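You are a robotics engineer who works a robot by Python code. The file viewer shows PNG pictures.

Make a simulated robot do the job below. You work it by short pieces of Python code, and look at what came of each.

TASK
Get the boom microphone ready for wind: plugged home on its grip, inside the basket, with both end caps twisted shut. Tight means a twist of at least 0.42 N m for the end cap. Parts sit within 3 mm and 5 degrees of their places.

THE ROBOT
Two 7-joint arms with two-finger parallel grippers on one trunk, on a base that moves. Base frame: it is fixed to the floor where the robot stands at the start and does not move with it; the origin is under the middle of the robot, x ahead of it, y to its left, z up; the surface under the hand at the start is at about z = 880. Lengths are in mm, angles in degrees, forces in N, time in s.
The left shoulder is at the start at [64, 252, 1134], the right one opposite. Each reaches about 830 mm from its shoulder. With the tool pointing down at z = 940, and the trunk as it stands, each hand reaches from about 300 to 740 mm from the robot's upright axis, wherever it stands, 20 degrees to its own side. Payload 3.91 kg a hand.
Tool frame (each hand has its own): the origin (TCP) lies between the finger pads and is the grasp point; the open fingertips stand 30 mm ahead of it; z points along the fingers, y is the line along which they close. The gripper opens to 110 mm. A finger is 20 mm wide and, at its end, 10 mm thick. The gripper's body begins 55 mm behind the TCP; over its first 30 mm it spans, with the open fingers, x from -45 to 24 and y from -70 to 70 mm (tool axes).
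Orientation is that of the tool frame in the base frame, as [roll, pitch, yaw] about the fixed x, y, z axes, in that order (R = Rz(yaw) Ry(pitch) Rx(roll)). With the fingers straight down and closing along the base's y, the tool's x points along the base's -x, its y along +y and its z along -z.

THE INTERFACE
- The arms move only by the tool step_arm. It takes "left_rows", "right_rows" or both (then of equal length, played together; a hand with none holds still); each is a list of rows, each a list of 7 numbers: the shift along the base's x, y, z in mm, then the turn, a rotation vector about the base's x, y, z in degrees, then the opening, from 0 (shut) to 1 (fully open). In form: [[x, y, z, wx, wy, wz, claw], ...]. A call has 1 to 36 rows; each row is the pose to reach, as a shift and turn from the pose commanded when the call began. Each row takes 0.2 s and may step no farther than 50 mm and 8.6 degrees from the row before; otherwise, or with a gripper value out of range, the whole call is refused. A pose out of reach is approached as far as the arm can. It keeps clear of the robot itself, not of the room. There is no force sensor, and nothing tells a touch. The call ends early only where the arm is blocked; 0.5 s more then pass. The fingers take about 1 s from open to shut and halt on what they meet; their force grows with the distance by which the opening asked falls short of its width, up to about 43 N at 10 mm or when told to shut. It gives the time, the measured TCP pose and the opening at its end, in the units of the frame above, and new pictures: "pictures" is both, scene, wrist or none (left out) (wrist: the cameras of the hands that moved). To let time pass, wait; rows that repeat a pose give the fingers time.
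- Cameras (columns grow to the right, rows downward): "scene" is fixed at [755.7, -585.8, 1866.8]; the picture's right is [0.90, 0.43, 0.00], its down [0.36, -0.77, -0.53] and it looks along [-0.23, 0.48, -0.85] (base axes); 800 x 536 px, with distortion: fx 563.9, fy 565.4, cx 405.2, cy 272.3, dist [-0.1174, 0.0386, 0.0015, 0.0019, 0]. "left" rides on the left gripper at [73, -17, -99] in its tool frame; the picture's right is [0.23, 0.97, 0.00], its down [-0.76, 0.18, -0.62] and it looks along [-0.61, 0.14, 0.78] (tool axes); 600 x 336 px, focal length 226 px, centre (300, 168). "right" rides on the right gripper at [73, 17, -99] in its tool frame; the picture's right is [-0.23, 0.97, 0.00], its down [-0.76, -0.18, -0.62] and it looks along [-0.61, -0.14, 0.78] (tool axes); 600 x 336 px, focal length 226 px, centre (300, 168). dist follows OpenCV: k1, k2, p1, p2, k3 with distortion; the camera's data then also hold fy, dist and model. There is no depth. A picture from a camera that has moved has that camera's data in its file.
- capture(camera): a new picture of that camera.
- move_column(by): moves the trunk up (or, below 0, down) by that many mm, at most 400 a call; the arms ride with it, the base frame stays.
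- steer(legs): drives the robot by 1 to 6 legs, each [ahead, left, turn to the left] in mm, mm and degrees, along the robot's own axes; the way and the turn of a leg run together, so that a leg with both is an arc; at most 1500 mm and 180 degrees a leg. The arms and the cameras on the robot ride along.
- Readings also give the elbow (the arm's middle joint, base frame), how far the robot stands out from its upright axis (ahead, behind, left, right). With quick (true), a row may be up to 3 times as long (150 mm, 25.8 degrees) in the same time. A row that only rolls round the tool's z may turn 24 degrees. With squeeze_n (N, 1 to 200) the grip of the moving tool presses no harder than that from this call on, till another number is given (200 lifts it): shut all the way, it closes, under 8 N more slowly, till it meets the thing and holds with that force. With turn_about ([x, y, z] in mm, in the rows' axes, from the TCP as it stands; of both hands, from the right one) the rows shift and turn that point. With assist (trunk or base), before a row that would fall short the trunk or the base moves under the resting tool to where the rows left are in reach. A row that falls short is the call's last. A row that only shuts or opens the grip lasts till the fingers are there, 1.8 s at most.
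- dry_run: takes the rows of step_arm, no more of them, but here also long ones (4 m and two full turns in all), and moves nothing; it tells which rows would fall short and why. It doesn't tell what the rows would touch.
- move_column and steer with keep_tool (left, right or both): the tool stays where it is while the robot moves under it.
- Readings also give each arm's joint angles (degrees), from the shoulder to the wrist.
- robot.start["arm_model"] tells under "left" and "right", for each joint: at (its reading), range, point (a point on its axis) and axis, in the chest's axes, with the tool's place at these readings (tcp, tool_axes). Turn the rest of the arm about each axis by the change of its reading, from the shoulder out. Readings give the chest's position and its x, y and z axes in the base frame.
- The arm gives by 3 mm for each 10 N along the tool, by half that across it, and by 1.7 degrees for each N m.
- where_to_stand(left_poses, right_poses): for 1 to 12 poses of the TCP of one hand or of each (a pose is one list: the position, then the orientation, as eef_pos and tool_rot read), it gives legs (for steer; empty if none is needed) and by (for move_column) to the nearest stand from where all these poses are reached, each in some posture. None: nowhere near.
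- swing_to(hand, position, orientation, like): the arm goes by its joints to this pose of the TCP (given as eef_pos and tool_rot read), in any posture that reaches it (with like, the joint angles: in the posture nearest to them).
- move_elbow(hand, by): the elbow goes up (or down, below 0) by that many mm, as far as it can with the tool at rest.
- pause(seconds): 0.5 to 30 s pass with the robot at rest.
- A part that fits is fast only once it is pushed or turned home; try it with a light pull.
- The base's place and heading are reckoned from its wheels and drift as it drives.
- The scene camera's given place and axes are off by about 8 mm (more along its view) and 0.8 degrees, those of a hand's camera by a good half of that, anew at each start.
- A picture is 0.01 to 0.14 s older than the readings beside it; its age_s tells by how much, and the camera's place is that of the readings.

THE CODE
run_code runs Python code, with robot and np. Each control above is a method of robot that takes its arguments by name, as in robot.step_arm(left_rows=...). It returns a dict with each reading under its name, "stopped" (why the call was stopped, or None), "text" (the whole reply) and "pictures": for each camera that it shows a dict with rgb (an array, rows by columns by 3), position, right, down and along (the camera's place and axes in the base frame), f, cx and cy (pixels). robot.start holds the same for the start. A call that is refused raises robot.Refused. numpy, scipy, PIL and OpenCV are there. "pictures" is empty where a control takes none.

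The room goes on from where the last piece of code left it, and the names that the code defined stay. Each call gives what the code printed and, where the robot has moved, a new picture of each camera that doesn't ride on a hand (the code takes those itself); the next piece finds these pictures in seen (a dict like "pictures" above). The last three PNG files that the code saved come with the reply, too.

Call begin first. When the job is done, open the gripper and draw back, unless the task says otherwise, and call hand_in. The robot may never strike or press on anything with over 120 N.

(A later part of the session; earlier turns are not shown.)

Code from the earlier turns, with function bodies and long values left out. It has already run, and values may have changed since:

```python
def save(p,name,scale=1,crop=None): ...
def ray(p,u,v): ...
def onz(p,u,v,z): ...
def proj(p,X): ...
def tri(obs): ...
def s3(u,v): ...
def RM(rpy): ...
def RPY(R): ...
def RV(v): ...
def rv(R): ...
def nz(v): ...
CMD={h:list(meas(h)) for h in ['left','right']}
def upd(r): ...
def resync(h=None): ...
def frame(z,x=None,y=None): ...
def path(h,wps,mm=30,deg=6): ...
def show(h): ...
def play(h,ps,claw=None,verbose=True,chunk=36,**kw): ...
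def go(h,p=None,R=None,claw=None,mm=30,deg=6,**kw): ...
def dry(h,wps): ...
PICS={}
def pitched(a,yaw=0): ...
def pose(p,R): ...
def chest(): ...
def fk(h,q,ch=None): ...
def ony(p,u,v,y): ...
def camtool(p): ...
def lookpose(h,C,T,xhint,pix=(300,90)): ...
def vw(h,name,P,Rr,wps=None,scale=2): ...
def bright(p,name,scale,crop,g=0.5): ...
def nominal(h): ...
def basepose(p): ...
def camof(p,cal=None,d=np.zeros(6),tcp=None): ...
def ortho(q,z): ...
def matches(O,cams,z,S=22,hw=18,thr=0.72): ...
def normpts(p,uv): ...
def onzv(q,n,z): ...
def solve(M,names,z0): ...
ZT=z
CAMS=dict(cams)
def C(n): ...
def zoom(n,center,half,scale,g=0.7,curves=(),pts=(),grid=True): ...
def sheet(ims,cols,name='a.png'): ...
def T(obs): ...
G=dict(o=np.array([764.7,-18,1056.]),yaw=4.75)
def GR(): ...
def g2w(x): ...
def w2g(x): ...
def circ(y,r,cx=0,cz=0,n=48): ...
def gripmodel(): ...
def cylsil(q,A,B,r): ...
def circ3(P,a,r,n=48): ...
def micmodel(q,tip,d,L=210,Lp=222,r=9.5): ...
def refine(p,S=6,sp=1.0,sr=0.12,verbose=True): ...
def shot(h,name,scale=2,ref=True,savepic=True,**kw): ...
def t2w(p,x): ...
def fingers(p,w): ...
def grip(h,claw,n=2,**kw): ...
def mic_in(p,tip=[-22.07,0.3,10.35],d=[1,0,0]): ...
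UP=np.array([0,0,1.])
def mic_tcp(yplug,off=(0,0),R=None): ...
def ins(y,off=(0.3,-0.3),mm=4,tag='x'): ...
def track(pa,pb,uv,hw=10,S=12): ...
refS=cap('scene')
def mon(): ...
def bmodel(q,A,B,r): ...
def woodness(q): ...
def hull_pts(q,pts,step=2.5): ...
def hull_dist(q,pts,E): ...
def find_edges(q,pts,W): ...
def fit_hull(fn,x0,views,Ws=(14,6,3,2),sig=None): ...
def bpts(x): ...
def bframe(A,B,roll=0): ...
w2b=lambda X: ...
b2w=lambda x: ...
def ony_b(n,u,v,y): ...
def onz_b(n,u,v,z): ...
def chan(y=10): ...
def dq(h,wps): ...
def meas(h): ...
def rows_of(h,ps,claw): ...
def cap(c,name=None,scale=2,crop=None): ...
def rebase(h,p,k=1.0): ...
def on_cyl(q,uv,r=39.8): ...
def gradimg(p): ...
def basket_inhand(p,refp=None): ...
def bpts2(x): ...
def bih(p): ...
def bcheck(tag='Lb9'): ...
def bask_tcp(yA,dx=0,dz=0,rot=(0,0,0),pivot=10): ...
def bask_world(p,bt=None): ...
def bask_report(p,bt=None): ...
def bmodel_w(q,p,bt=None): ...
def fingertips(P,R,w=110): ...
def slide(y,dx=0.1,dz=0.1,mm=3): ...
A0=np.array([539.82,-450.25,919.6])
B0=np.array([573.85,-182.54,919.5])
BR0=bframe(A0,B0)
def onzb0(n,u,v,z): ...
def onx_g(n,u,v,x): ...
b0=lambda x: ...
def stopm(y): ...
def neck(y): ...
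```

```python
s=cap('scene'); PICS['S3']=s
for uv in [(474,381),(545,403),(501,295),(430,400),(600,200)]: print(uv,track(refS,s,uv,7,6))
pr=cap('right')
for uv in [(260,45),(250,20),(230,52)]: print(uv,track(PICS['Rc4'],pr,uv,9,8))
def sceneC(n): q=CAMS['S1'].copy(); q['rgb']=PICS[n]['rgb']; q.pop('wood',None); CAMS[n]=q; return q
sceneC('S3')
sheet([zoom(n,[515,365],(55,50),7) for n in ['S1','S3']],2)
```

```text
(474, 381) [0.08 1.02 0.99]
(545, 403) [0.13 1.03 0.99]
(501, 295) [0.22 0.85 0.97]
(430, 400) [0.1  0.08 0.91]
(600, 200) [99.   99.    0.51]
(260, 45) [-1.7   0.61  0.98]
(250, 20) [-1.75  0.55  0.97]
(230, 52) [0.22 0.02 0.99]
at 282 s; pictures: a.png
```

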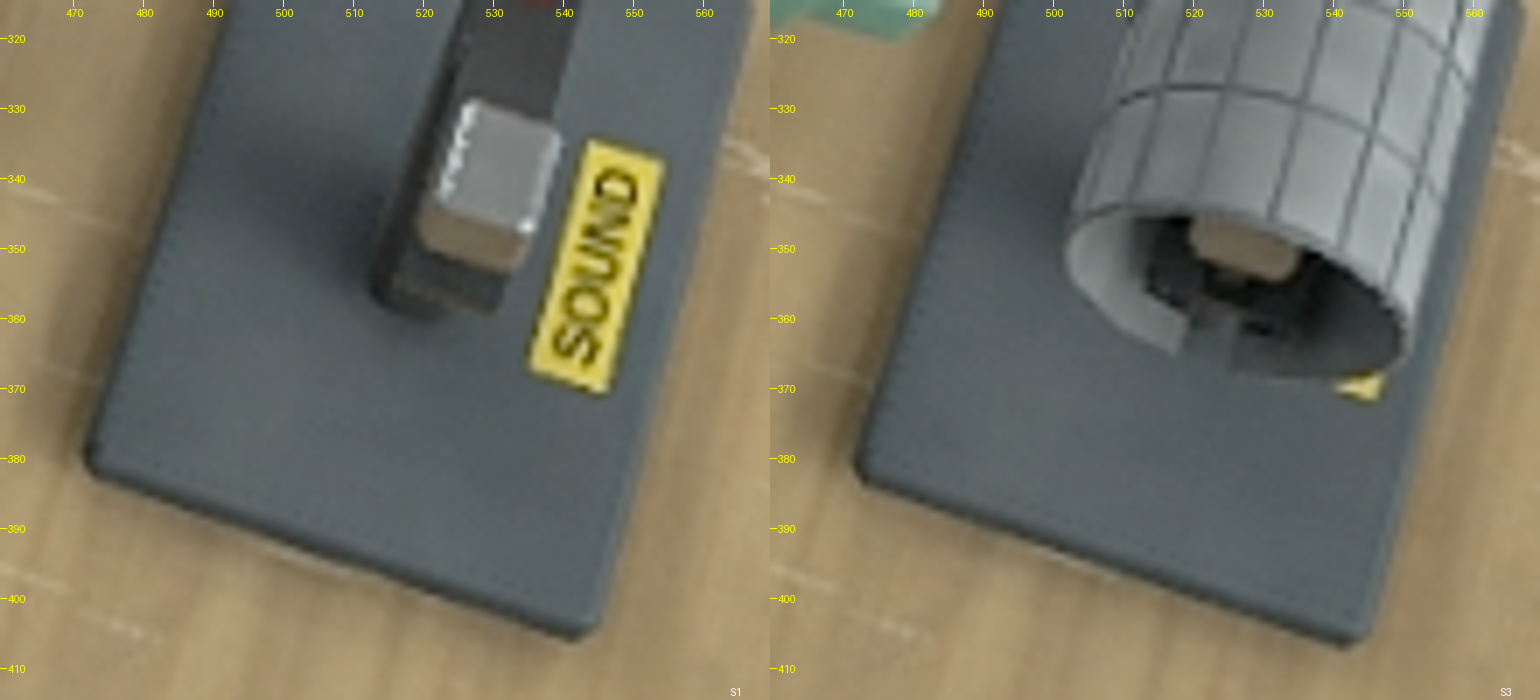

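```python
G['o']=g2w([1.0,-1.9,0])
pl,ok=slide(-186.3,dx=0.3,dz=0.3,mm=1.5)
k1=T([('Lb',518,138),('Lc',91,103),('Lg',417,92),('Lf',562,102),('Rc',459,20),('Re',101,131)]); print(k1)
k2=T([('La',493,142),('Lf',253,9),('S1',551.3,189.5)]); print(k2)
sheet([zoom(n,k1[0]-[0,0,25],(60,50),5,g=0.55) for n in ['Lb','Lc','Rc','Re','Lg','Lm0']],3)
```

```text
basket A [   1.03 -185.88    0.13] B [ 0.73 84.12 -0.22] rot [-0.08  0.2   0.06]
cmd -186.3 lag 0.42 inhand [-0.01 -0.11  0.02] [ 0.03 -0.29 -0.14] w 78.6
(array([578.27,   4.33, 994.1 ]), array([ 18.58, 152.51,  11.86,   5.81,  72.29,  77.04]))
(array([711.29, 249.91, 936.53]), array([0.84, 0.34, 0.54]))
at 283 s; pictures: scene, a.png
```

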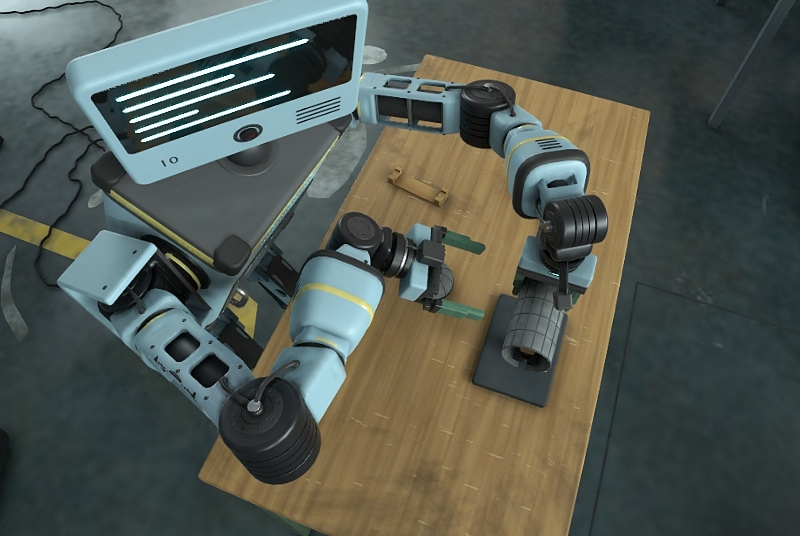

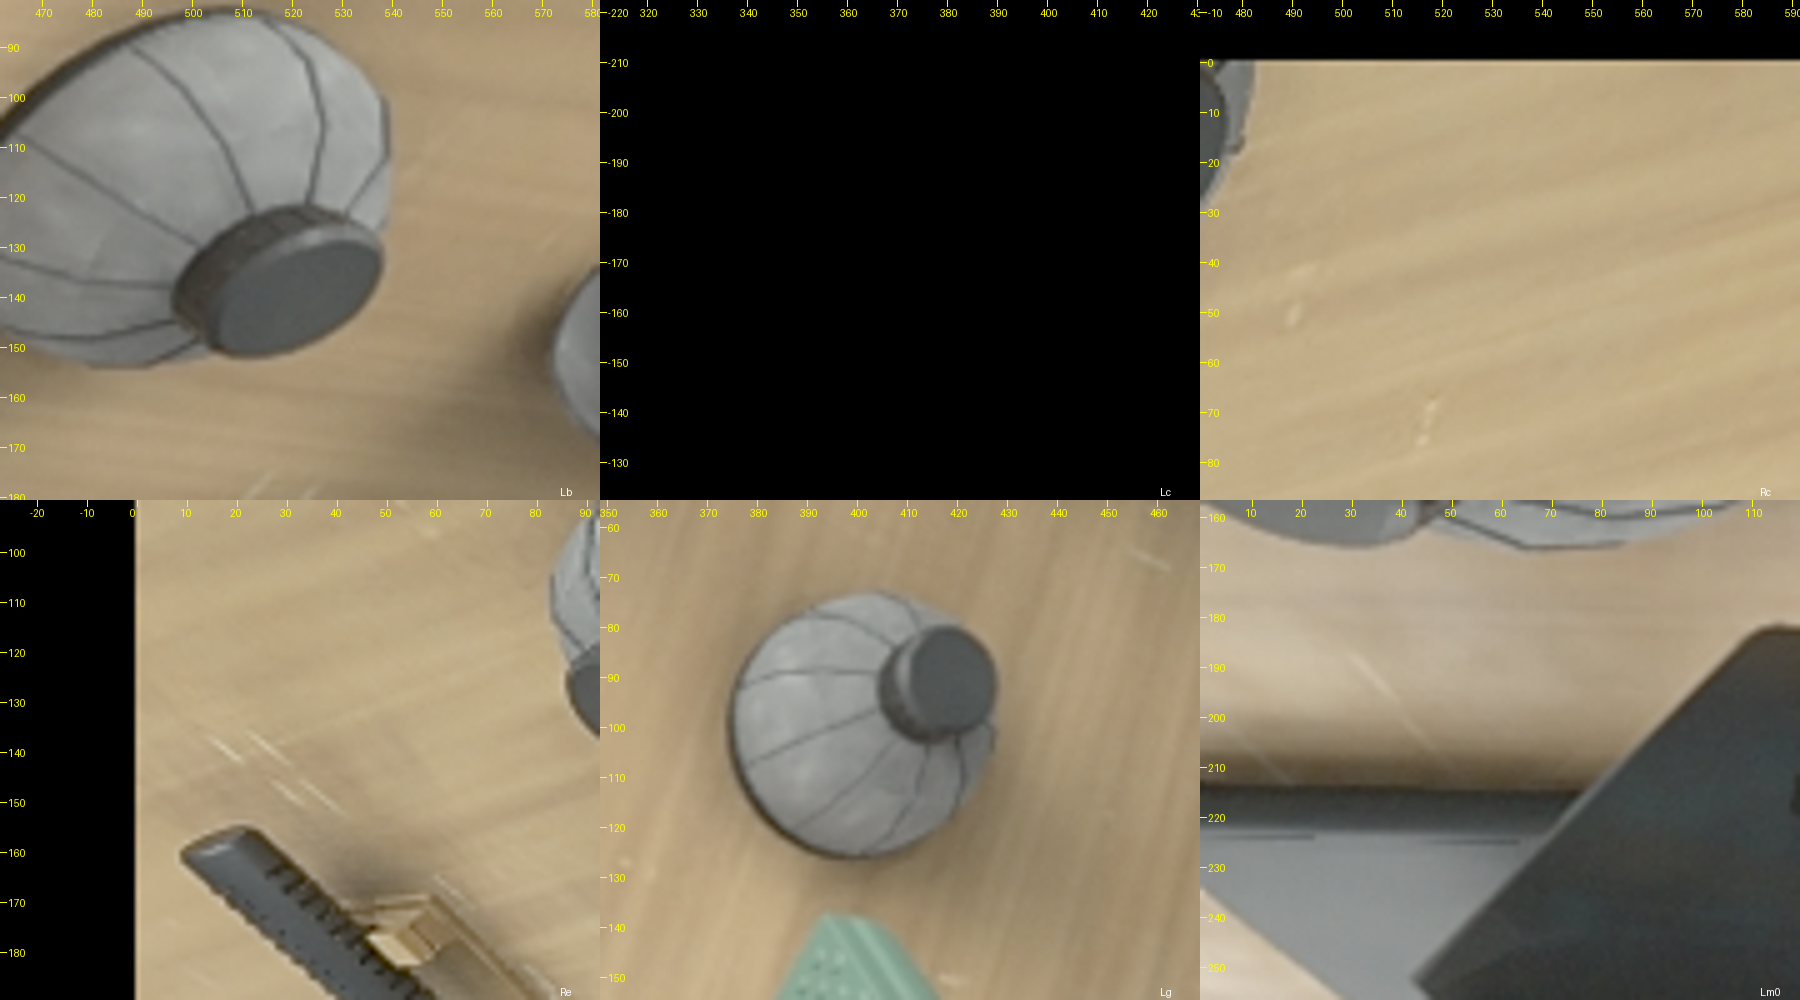

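```python
k1=T([('Lb',519,140),('Lg',418,91),('Lf',563,103),('Rc',459,20),('Re',101,131)]); print(k1)
k2=T([('La',493,142),('Lc',90,103),('Lf',253,9)]); print(k2)
PROF=[(0,43),(7,43),(23,38),(35,27),(45,15),(55,16.5),(57,15)]
def capcurves(c,axis=(0,0,1),prof=None): return [circ3(np.array(c)+nz(axis)*h,axis,r) for h,r in (prof or PROF)]
c1=np.r_[k1[0][:2],ZT]; c2=np.r_[k2[0][:2],ZT]
CAMS['L2']=camof(dict(PICS['L2'],cam='left',bp=PICS['L2']['tcp']))
sheet([zoom(n,c+[0,0,25],h,s,g=0.55,curves=capcurves(c,prof=[(0,43),(7,43),(45,16),(57,16)])) for n,c,h,s in [('Lb',c1,(60,50),5),('Re',c1,(50,42),6),('Lm0',c1,(75,62),4),('Lc',c2,(60,50),5),('La',c2,(60,50),5),('L2',c2,(37,31),8)]],3)
```

```text
(array([558.8 , -41.91, 935.75]), array([0.52, 0.57, 1.73, 1.24, 1.53]))
(array([711.77, 249.73, 935.58]), array([1.14, 1.01, 0.71]))
at 283 s; pictures: a.png
```

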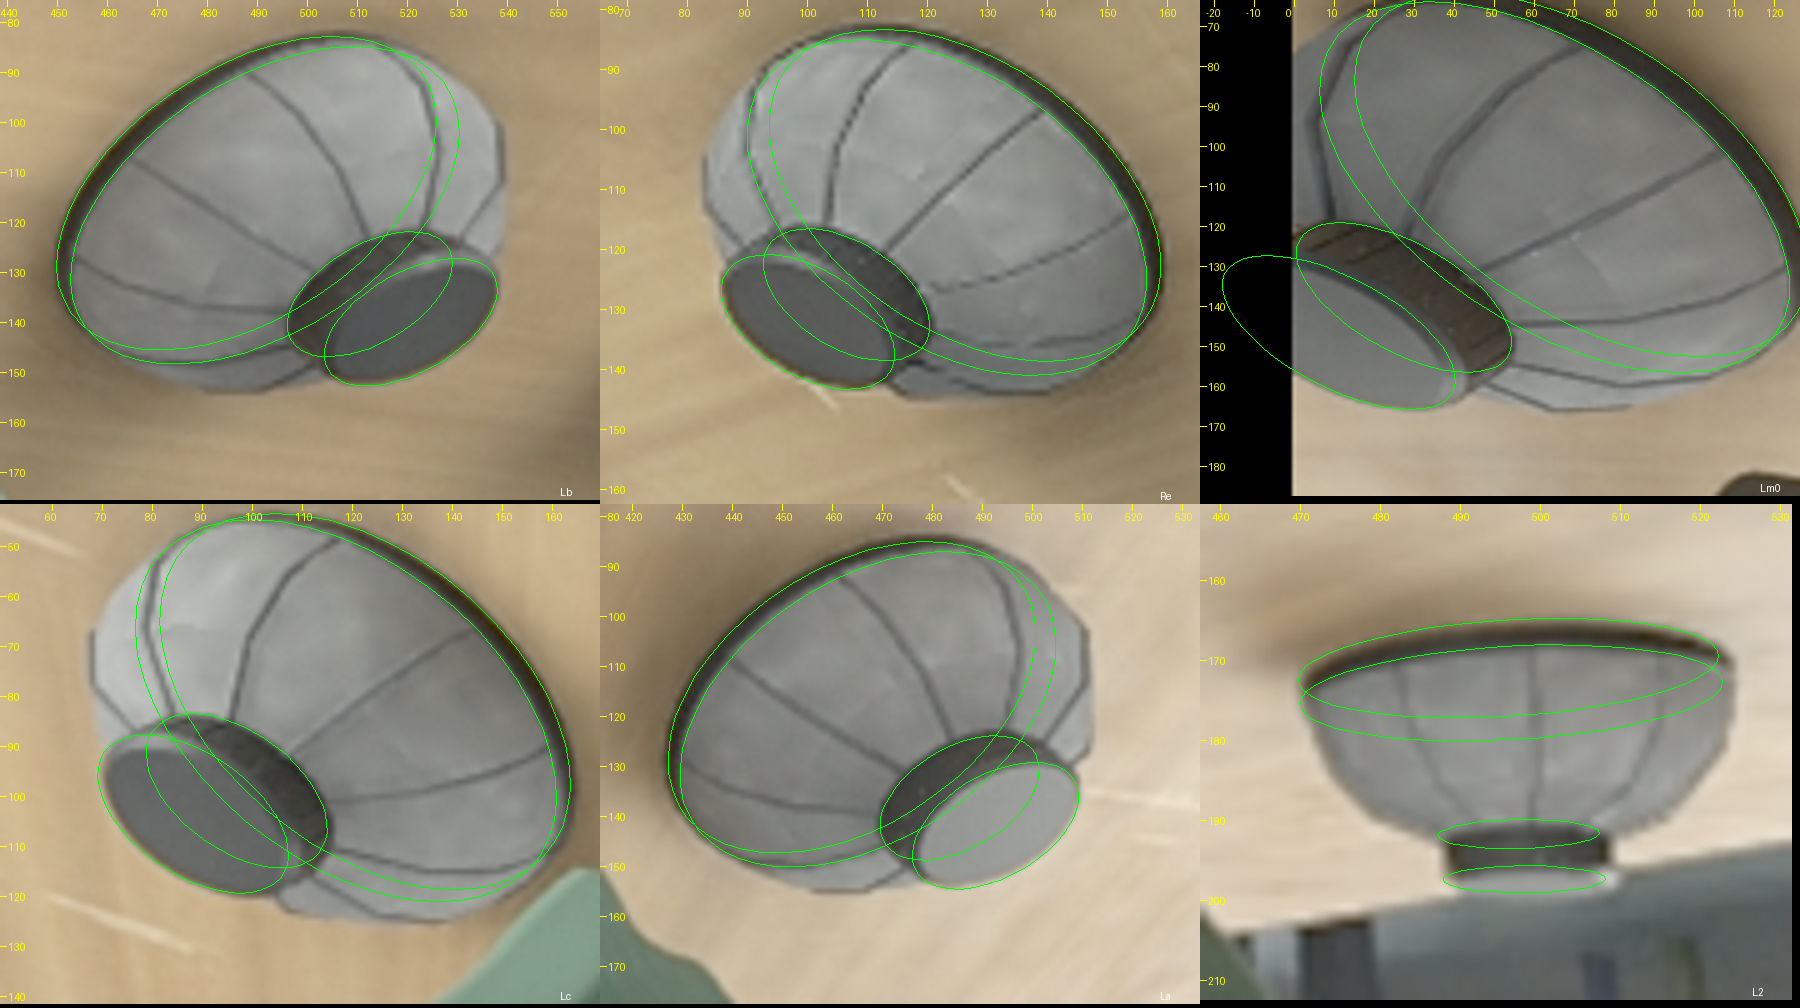

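```python
go('left',*bask_tcp(-185.5,0.8,0.2),verbose=False)
grip('left',1.0,3)
go('left',CMD['left'][0]+[0,0,90],mm=12)
p=shot('left','Ld0',savepic=False); rebase('left',p,0.7)
def capA(x): return np.concatenate([circ3([x[0],x[1],ZT+h],[0,0,1],r,96) for h,r in [(0,43.6),(6,43.6),(45,16),(56,16),(57,15)]])
RC2=frame([0,0,-1],x=[1,0.25,0])
wps=[([720,150,1130],frame([0,0,-1],x=[0.6,-1,0])),(c2+[0,0,150],RC2),(c2+[0,0,120],RC2)]
t=dq('left',wps+[(c2+[0,0,76],RC2)]); print(t)
if 'every' in t:
    play('left',path('left',wps),claw=0.55)
    p=shot('left','Ld1'); 
    zoom('Ld1',[300,110],(120,90),5,curves=capcurves(c2,prof=[(0,43.6),(6,43.6),(45,16),(56,16),(57,15)])).save('a.png')
```

```text
left pos [ 772.1  -73.2 1054.9] rpy [-179.7    0.2  -85. ] w 109.6 err [ 0.86 -2.73  1.32] [ 0.1  -0.31  0.05] J [122.3  14.5 -79.9  66.3 -89.8 102.8 -32.2] elb [ 566.3  145.8 1170.7]
left pos [ 769.7  -71.8 1144.9] rpy [-179.7    0.2  -85.1] w 109.6 err [-1.54 -1.33  1.32] [ 0.1  -0.31 -0.05] J [133.6  11.5 -85.9  57.7 -79.4 105.5 -36.3] elb [ 555.8  128.5 1245.8]
 refine n 48 d [ 1.06 -0.09  0.11  0.05  0.   -0.01] sd [0.38 0.32 0.31]
  Ld0 true-cmd [-0.83 -0.54  0.98] [ 0.1  -0.26  0.03] read-cmd [-1.64 -1.43  1.52]
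every row is in reach
left pos [ 711.9  247.6 1001.5] rpy [179.8   0.   13.8] w 60.8 err [ 0.13 -2.13  1.86] [-0.19 -0.05 -0.24] J [ 130.4   60.1 -100.8   88.5  -83.1   91.3   42.3] elb [ 426.7  368.1 1178.1]
 refine n 172 d [ 0.85  0.58 -0.22  0.07  0.06  0.09] sd [0.08 0.09 0.07]
  Ld1 true-cmd [ 0.93 -0.69  1.18] [-0.16 -0.05 -0.11] read-cmd [-0.07 -2.23  1.96]
at 292 s; pictures: scene, Ld1.png, a.png
```

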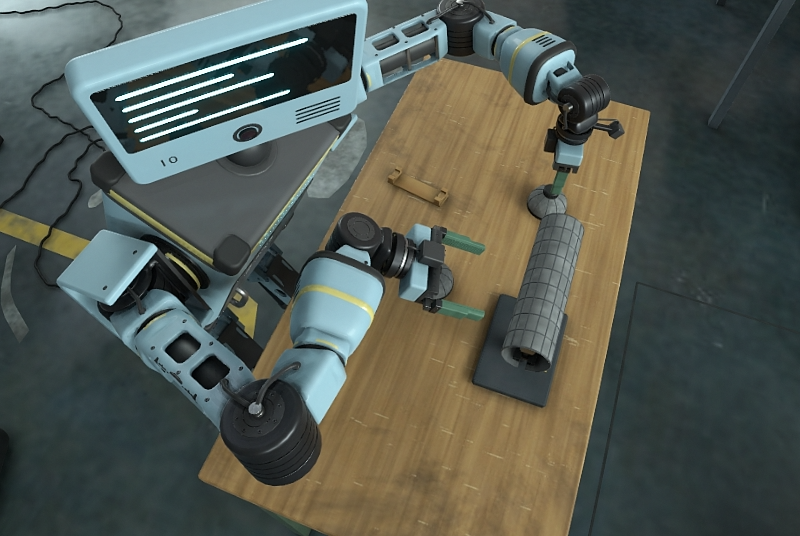

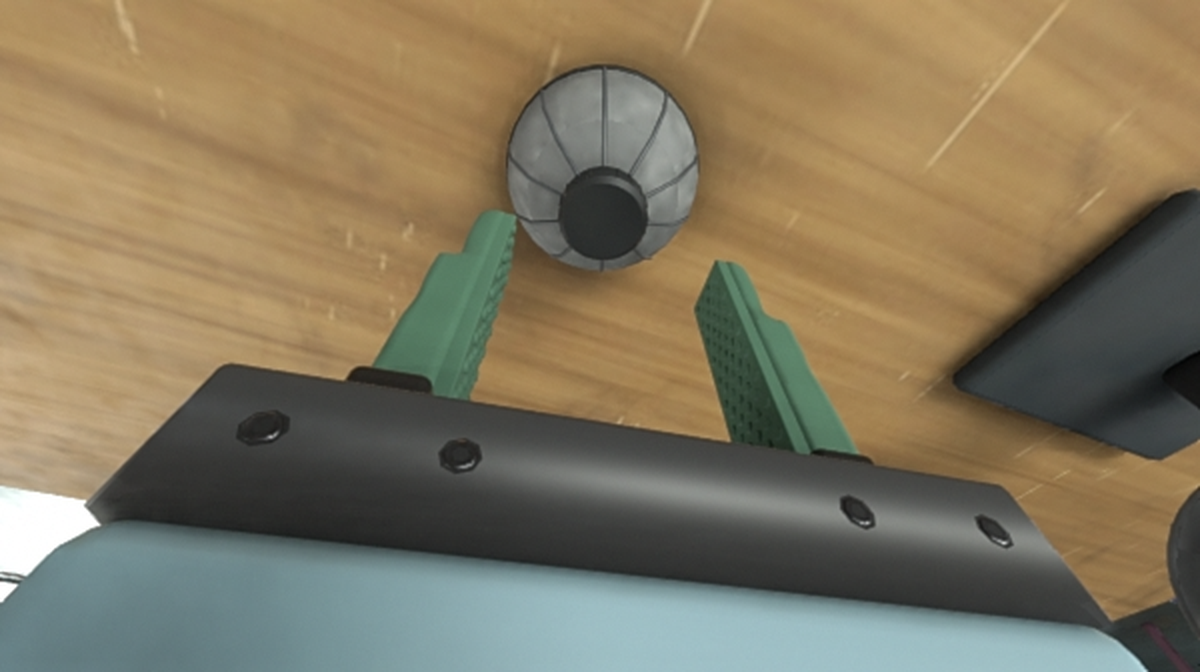

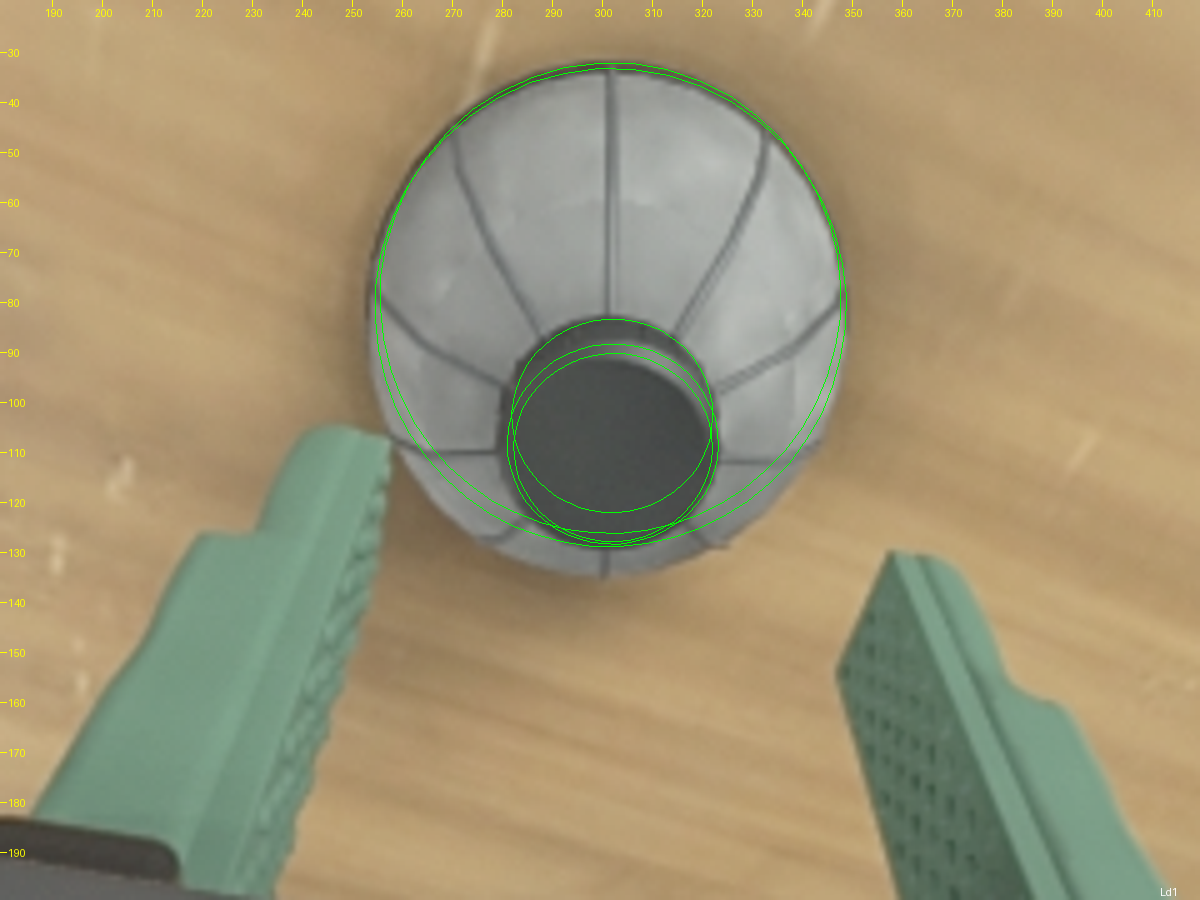

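```python
def capP(x,base=None,axis=(0,0,1)):
    R,r1,h1,r2,h2,rk,H=x
    pr=[(0,R),(6,R),(h1,r1),(h2,r2),(H-1.2,rk),(H,rk-1.2)]
    return np.concatenate([circ3(np.array(base)+nz(axis)*h,axis,r,96) for h,r in pr])
x2=fit_hull(lambda x:capP(x[2:],[x[0],x[1],ZT]),[c2[0],c2[1],43.8,39,21,30,35,16.5,57],['La','Lc','Lf','Ld1','Ld','S1'],Ws=(3,2,1.5),sig=[3,3,2,3,3,3,3,2,2])
x1=fit_hull(lambda x:capP(x[2:],[x[0],x[1],ZT]),[c1[0],c1[1],*x2[2:]],['Lb','Lg','Lf','Re','Rc','Lm0','Ld','S1'],Ws=(3,2,1.5),sig=[3,3,2,3,3,3,3,2,2])
c1=np.r_[x1[:2],ZT]; c2=np.r_[x2[:2],ZT]; CP=(x1[2:]+x2[2:])/2
R_,r1,h1,r2,h2,rk,H=CP; PROF=[(0,R_),(6,R_),(h1,r1),(h2,r2),(44,rk),(H-1.2,rk),(H,rk-1.2)]
sheet([zoom(n,c+[0,0,25],h,s,g=0.55,curves=capcurves(c)) for n,c,h,s in [('Lb',c1,(60,50),5),('Lm0',c1,(75,62),4),('Lc',c2,(60,50),5),('Ld1',c2,(75,62),4)]],2)
```

```text
fit [711.29 250.37  44.05  40.73  23.07  30.    35.    16.01  57.63] {'La': (100, -0.11, 0.28), 'Lc': (112, -0.07, 0.24), 'Lf': (59, 0.19, 0.43), 'Ld1': (123, 0.01, 0.23), 'Ld': (33, -0.29, 0.29), 'S1': (49, -0.0, 0.03)}
fit [559.04 -42.36  43.99  40.76  23.43  30.    35.    15.97  57.79] {'Lb': (100, -0.05, 0.26), 'Lg': (68, -0.03, 0.23), 'Lf': (114, 0.01, 0.3), 'Re': (89, -0.03, 0.25), 'Rc': (69, -0.22, 0.25), 'Lm0': (96, 0.02, 0.27), 'Ld': (74, 0.03, 0.22), 'S1': (55, -0.02, 0.02)}
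at 292 s; pictures: a.png
```

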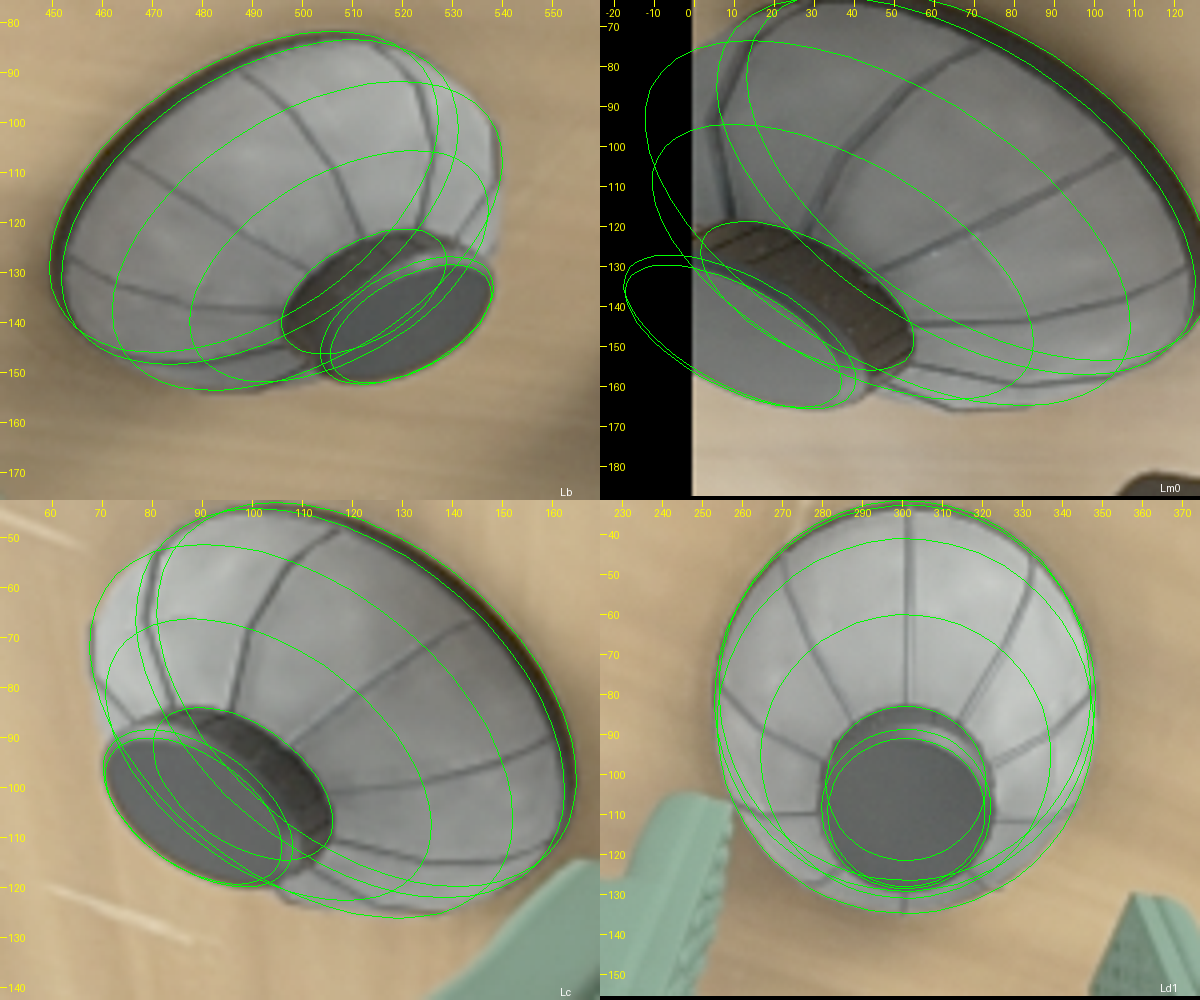

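```python
rebase('left',PICS['Ld1'],0.8)
go('left',c2+[0,0,77],RC2,mm=10,verbose=False)
p=shot('left','Ld2',savepic=False)
rebase('left',p,1.0); go('left',c2+[0,0,76],RC2,verbose=False)
p=shot('left','Ld2',savepic=False)
P,R=p['true']; print('cap base in tool',R.T@(c2-P),R.T@UP)
grip('left',0.0,3)
p=shot('left','Ld3',savepic=False)
P,R=p['true']; CAPL=dict(b=R.T@(c2-P),a=R.T@UP); print(CAPL)
go('left',c2+[0,0,81],mm=2)
p=shot('left','Ld4',savepic=False)
def capw(p,cp): return t2w(p,cp['b']),p['true'][1]@cp['a']
sheet([zoom(n,[305,100],(85,90),4,g=0.6,curves=capcurves(*capw(PICS[n],CAPL))) for n in ['Ld3','Ld4']],2)
```

```text
refine n 104 d [ 0.71  1.24 -0.19  0.05 -0.01  0.01] sd [0.09 0.1  0.06]
  Ld2 true-cmd [-0.4   1.51 -0.89] [-0.16 -0.06 -0.14] read-cmd [-1.39 -0.77 -0.64]
 refine n 95 d [-0.12  0.47 -0.33  0.02  0.02 -0.08] sd [0.09 0.11 0.07]
  Ld2 true-cmd [0.25 0.26 0.33] [0.32 0.14 0.35] read-cmd [ 0.91 -1.47  1.46]
cap base in tool [-0.23  0.65 76.32] [-0.   -0.01 -1.  ]
left pos [712.2 248.8 957. ] rpy [-179.7    0.1   14.5] w 31.7 err [ 0.91 -1.57  1.36] [0.27 0.17 0.46] J [ 125.7   60.5 -101.7   89.3  -85.6   86.6   43.1] elb [ 427.5  368.5 1165.4]
 refine n 101 d [-0.13  0.49 -0.45 -0.01  0.04 -0.06] sd [0.09 0.1  0.07]
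  Ld3 true-cmd [0.24 0.23 0.16] [0.28 0.17 0.35] read-cmd [ 0.91 -1.57  1.36]
{'b': array([-0.16,  0.58, 76.16]), 'a': array([-0.  , -0.01, -1.  ])}
left pos [712.1 248.  960.4] rpy [-179.7    0.1   14.5] w 31.7 err [ 0.81 -2.37 -0.24] [0.27 0.17 0.46] J [ 126.1   60.4 -101.5   89.3  -85.4   87.2   43.2] elb [ 425.8  368.  1166.6]
 refine n 110 d [ 0.53  0.64 -0.26 -0.03  0.09 -0.03] sd [0.1  0.11 0.07]
  Ld4 true-cmd [ 0.59 -0.5  -0.84] [0.26 0.27 0.37] read-cmd [ 1.01 -2.37 -0.44]
at 298 s; pictures: scene, a.png
```

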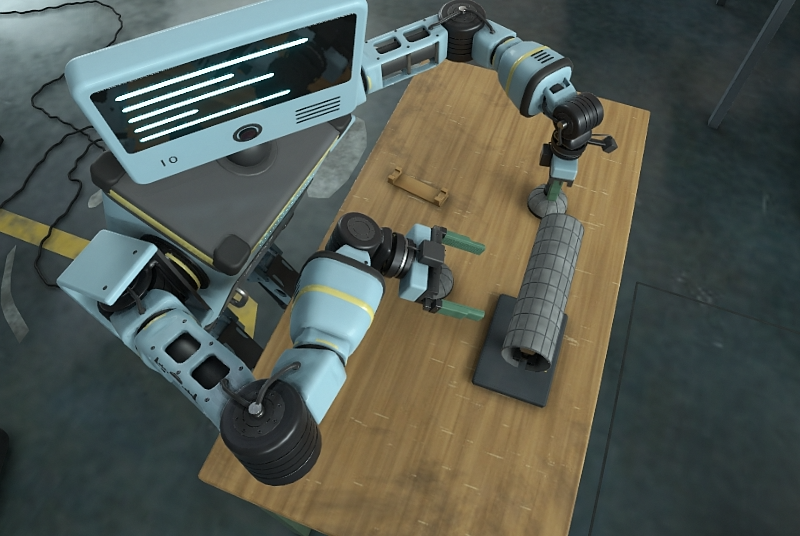

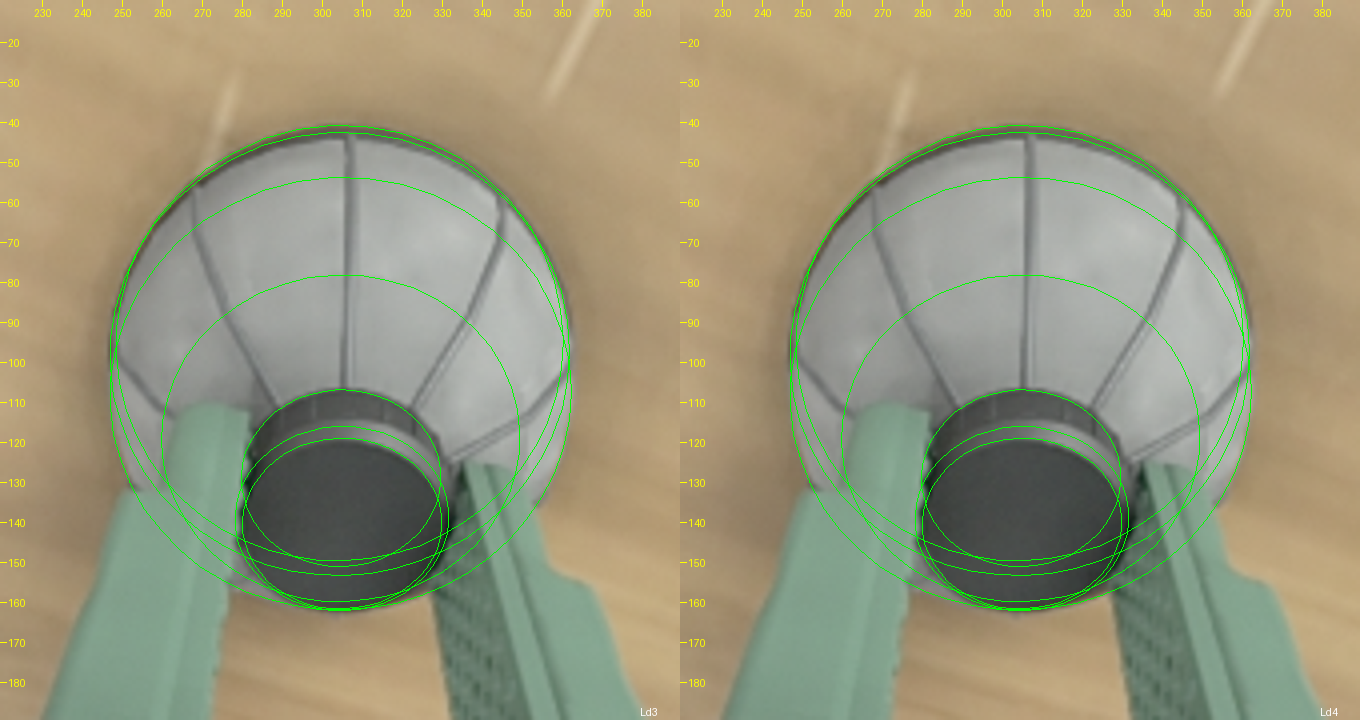

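```python
AX=GR()[:,1]; BX=GR()[:,0]
def RF(roll): return frame(-AX,x=UP)@RV([0,0,roll])   # roll>0: clockwise seen from the hand
print(RF(-90)[:,0])
wps=[(c2+[-20,10,170],None),([630,250,1060],RF(-90))]
t=dq('left',wps); print(t)
if 'every' in t:
    play('left',path('left',wps,14,4))
    pl=shot('left','Ld5',savepic=False)
    b,a=capw(pl,CAPL); print(b,a)
    P,Rr=lookpose('right',[590,-50,1060],b,[0,0,-1],pix=(300,70)); print(np.array(fingertips(P,Rr))[[1,3,5,7]])
    vw('right','Rd5',P,Rr,wps=[([620,-100,1110],None)])
    sheet([zoom('Rd5',b,(60,60),7,g=0.5,curves=c) for c in ([],capcurves(b,a,PROF[:1]))]+[zoom('Ld5',[305,100],(85,85),5,g=0.6,curves=capcurves(b,a))],2)
```

```text
[1.   0.08 0.  ]
every row is in reach
left pos [ 628.8  248.4 1060.6] rpy [90.3  0.3  5. ] w 31.7 err [-1.2 -1.6  0.6] [0.27 0.32 0.17] J [102.8  82.6 -88.3  84.7   0.6  82.5 -11.6] elb [ 312.4  422.4 1124.9]
 refine n 38 d [ 0.98 -0.43 -0.07 -0.06  0.02  0.06] sd [0.36 0.28 0.35]
  Ld5 true-cmd [-0.13 -1.08  0.17] [0.39 0.35 0.18] read-cmd [-1.1 -1.8  0.6]
[ 636.36  173.03 1060.19] [-0.09  1.    0.  ]
[[ 564.82  100.76 1108.6 ]
 [ 693.41   81.76 1106.62]
 [ 563.79   95.8  1089.25]
 [ 692.38   76.8  1087.27]]
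right pos [ 623.9   61.6 1106.3] rpy [ 176.6   75.3 -101.6] w 110.0 err [-0.57  1.55  0.78] [-0.02 -0.01  0.09] J [ 128.7    6.9 -101.8   98.1 -142.3    6.7 -114.3] elb [ 559.1 -423.6 1209.6]
 cam in cmd [ 72.03  16.75 -98.81]  tcp err now [-0.87  1.75  0.68]
at 309 s; pictures: scene, Rd5.png, a.png
```

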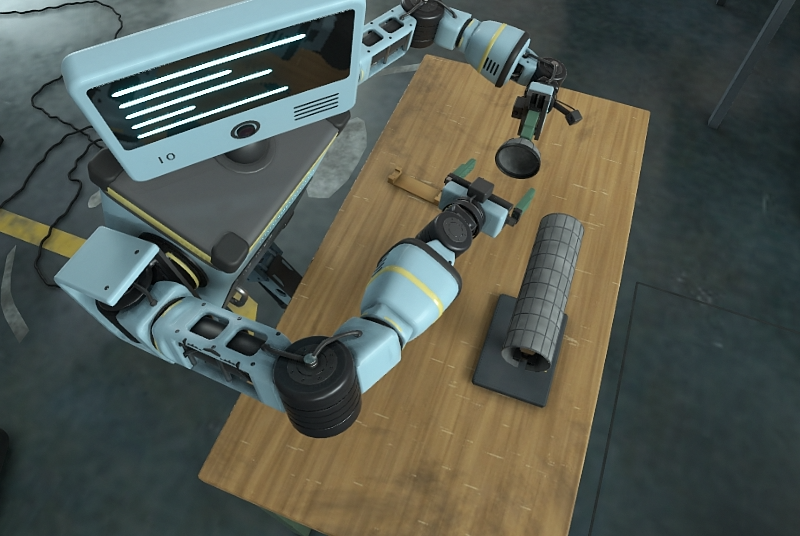

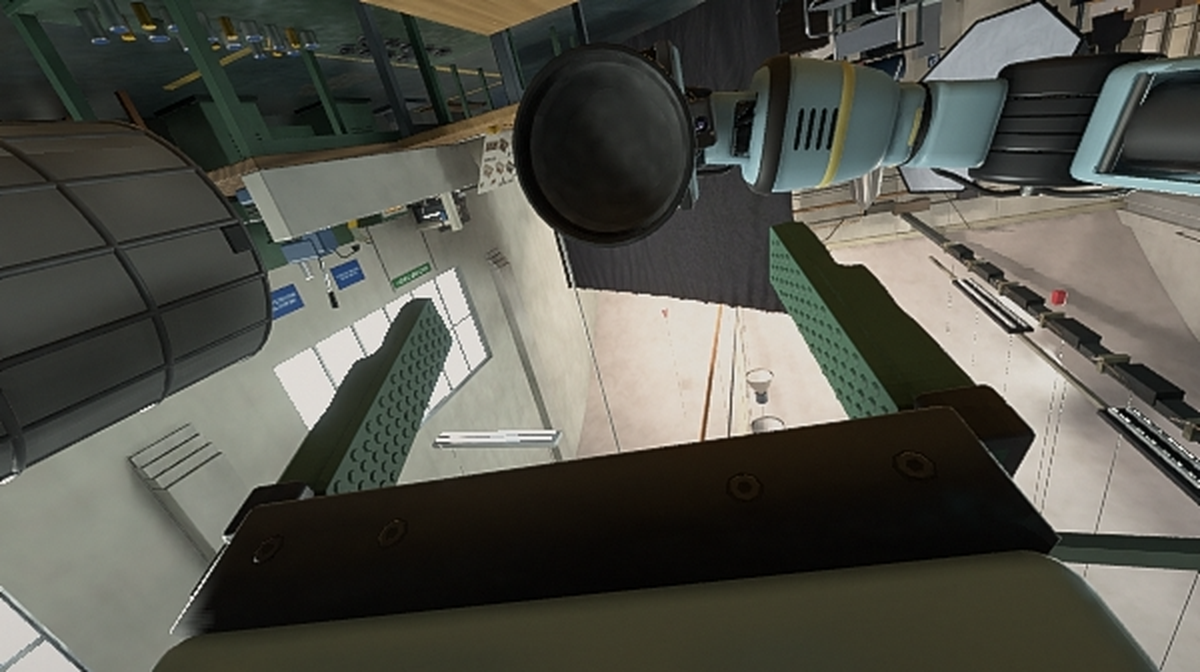

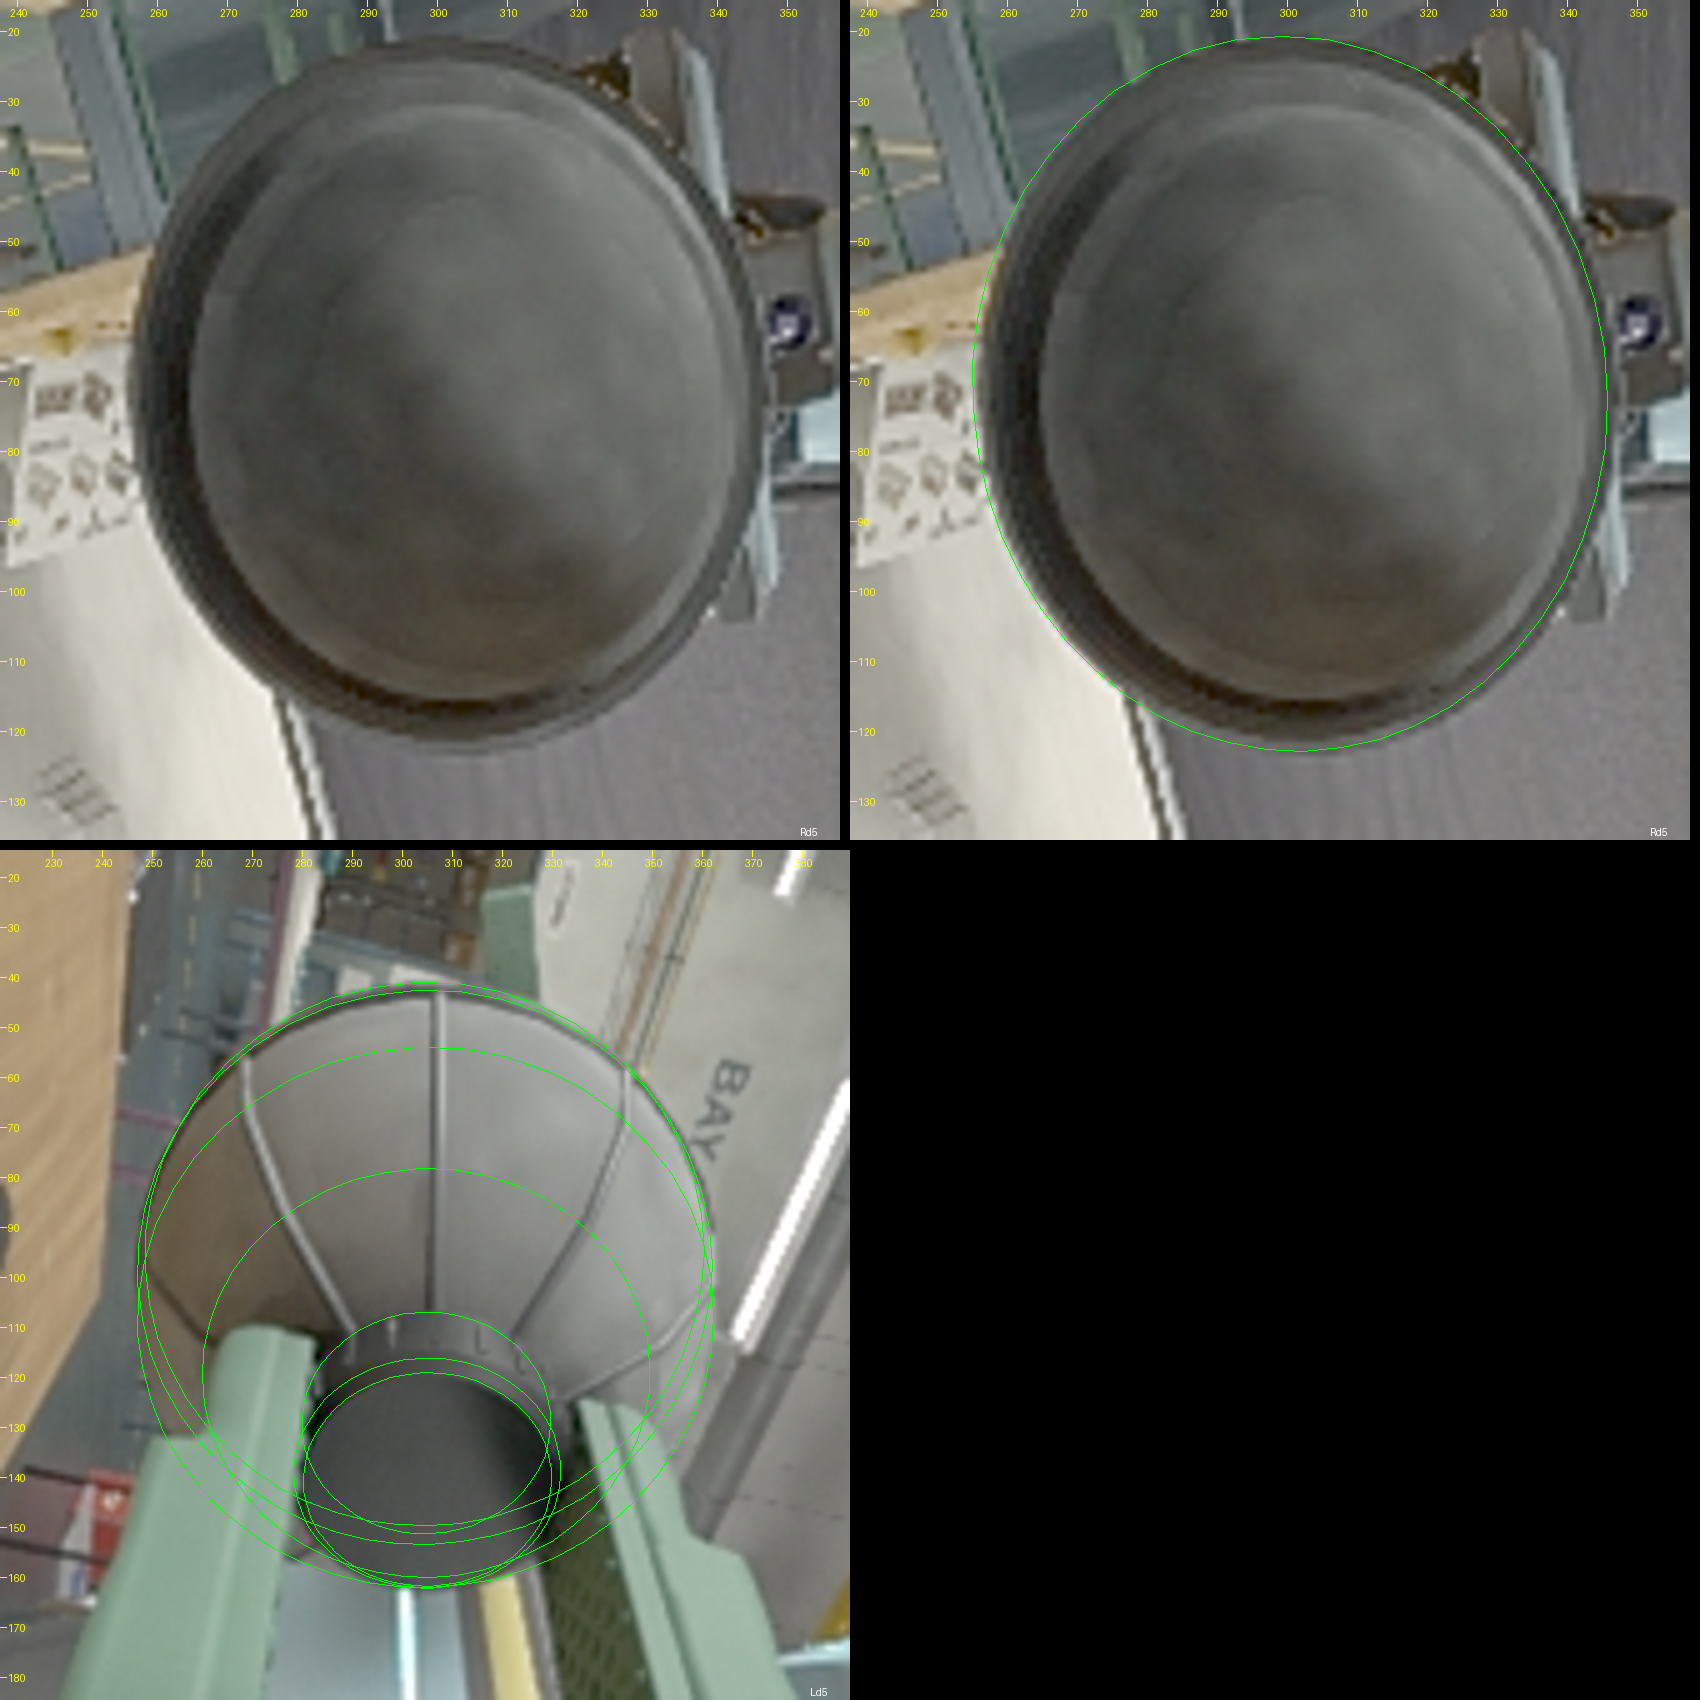

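```python
go('right',[620,-60,1150],verbose=False)
P,Rr=lookpose('right',[660,-10,1255],g2w([0,50,0]),[-1,0,0],pix=(300,80)); print(np.array([w2g(x) for x in fingertips(P,Rr)])[[1,3,5,7]])
vw('right','Re0',P,Rr,wps=[([650,-60,1180],pitched(35))])
CAMS['Re0']=refine(PICS['Re0'])
PICS['S4']=cap('scene'); sceneC('S4')
def bfit(x):
    A=g2w([x[0],x[1],x[2]]); B=g2w([x[3],x[1]+269.9,x[4]]); return np.r_[circ3(A,B-A,39.9,96),circ3(B,B-A,39.9,96)]
xg=fit_hull(bfit,[0.5,-186,0,0.5,0],['Re0','Ld0','S4'],Ws=(4,2,1.5),sig=[2,2,.5,2,.5])
def bm(q,x): return bmodel(q,g2w([x[0],x[1],x[2]]),g2w([x[3],x[1]+269.9,x[4]]),39.9)
sheet([zoom(n,g2w([0,0,0]),(150,85),4,curves=bm(C(n),xg)) for n in ['Re0','Ld0']],1)
```

```text
[[  4.57  86.62 103.19]
 [ -4.46 -38.45  68.91]
 [-15.01  88.95  99.87]
 [-24.05 -36.13  65.58]]
Re0 right hand would fall short: row 6 (row 6: the arm would meet the robot's body; short by 41.0 mm and 11.0 degrees; no clear posture reaches the last pose from here; it does with the base 100.0 mm ahead and 0.0 to the left; it does with the tool turned by [11.0, -11.0, -1.0] degrees about the base axes; with assist the robot looks for a place from which the rows are in reach)
Traceback (most recent call last):
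  File "code72", line 5, in <module>
    CAMS['Re0']=refine(PICS['Re0'])
                       ~~~~^^^^^^^
KeyError: 'Re0'
at 310 s; pictures: scene
```

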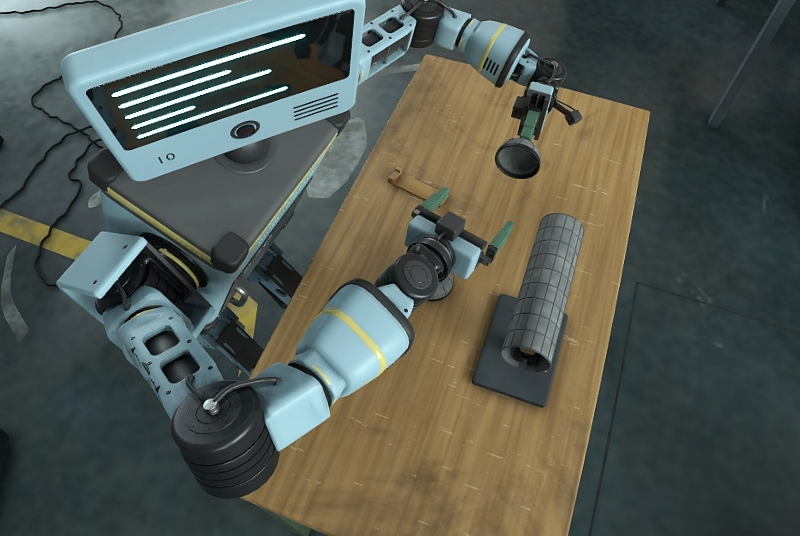

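```python
for Cc in [[630,-50,1220],[610,-60,1190],[600,-80,1170]]:
    P,Rr=lookpose('right',Cc,g2w([0,55,0]),[-1,-0.6,0],pix=(300,80)); ft=np.array([w2g(x) for x in fingertips(P,Rr)]); print(ft[[1,3,5,7]],np.hypot(ft[:,0],ft[:,2]).min())
    if np.hypot(ft[:,0],ft[:,2]).min()<62: continue
    if vw('right','Re0',P,Rr,wps=[([640,-80,1170],None)]) is not None: break
CAMS['Re0']=refine(PICS['Re0'])
PICS['S4']=cap('scene'); sceneC('S4')
def bfit(x):
    A=g2w([x[0],x[1],x[2]]); B=g2w([x[3],x[1]+269.9,x[4]]); return np.r_[circ3(A,B-A,39.9,96),circ3(B,B-A,39.9,96)]
xg=fit_hull(bfit,[0.5,-186,0,0.5,0],['Re0','Ld0','S4'],Ws=(4,2,1.5),sig=[2,2,.5,2,.5])
def bm(q,x): return bmodel(q,g2w([x[0],x[1],x[2]]),g2w([x[3],x[1]+269.9,x[4]]),39.9)
sheet([zoom(n,g2w([0,0,0]),(150,85),4,curves=bm(C(n),xg)) for n in ['Re0','Ld0']],1)
```

```text
[[-46.69  91.71  91.72]
 [ 13.93 -22.63  79.42]
 [-62.85  84.1   82.71]
 [ -2.23 -30.23  70.42]] 70.45216992952304
Re0 right hand would fall short: row 3, 4 (row 3: joint 1, 5 at its end (1 is at the shoulder); short by 26.0 mm and 15.0 degrees; another posture of the arm reaches the last pose; with assist the robot looks for a place from which the rows are in reach)
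[[-57.63  87.12  83.95]
 [  4.17 -26.73  73.14]
 [-72.25  80.31  72.12]
 [-10.44 -33.55  61.31]] 62.19721835735436
Re0 right hand would fall short: row 3, 4 (row 3: joint 1 at its end (1 is at the shoulder); short by 22.0 mm and 13.0 degrees; another posture of the arm reaches the last pose; with assist the robot looks for a place from which the rows are in reach)
[[-66.01  72.8   87.1 ]
 [ -4.3  -39.03  62.91]
 [-79.98  68.02  73.61]
 [-18.26 -43.81  49.41]] 52.67820644501383
Traceback (most recent call last):
  File "code73", line 6, in <module>
    CAMS['Re0']=refine(PICS['Re0'])
                       ~~~~^^^^^^^
KeyError: 'Re0'
at 310 s; pictures: scene
```

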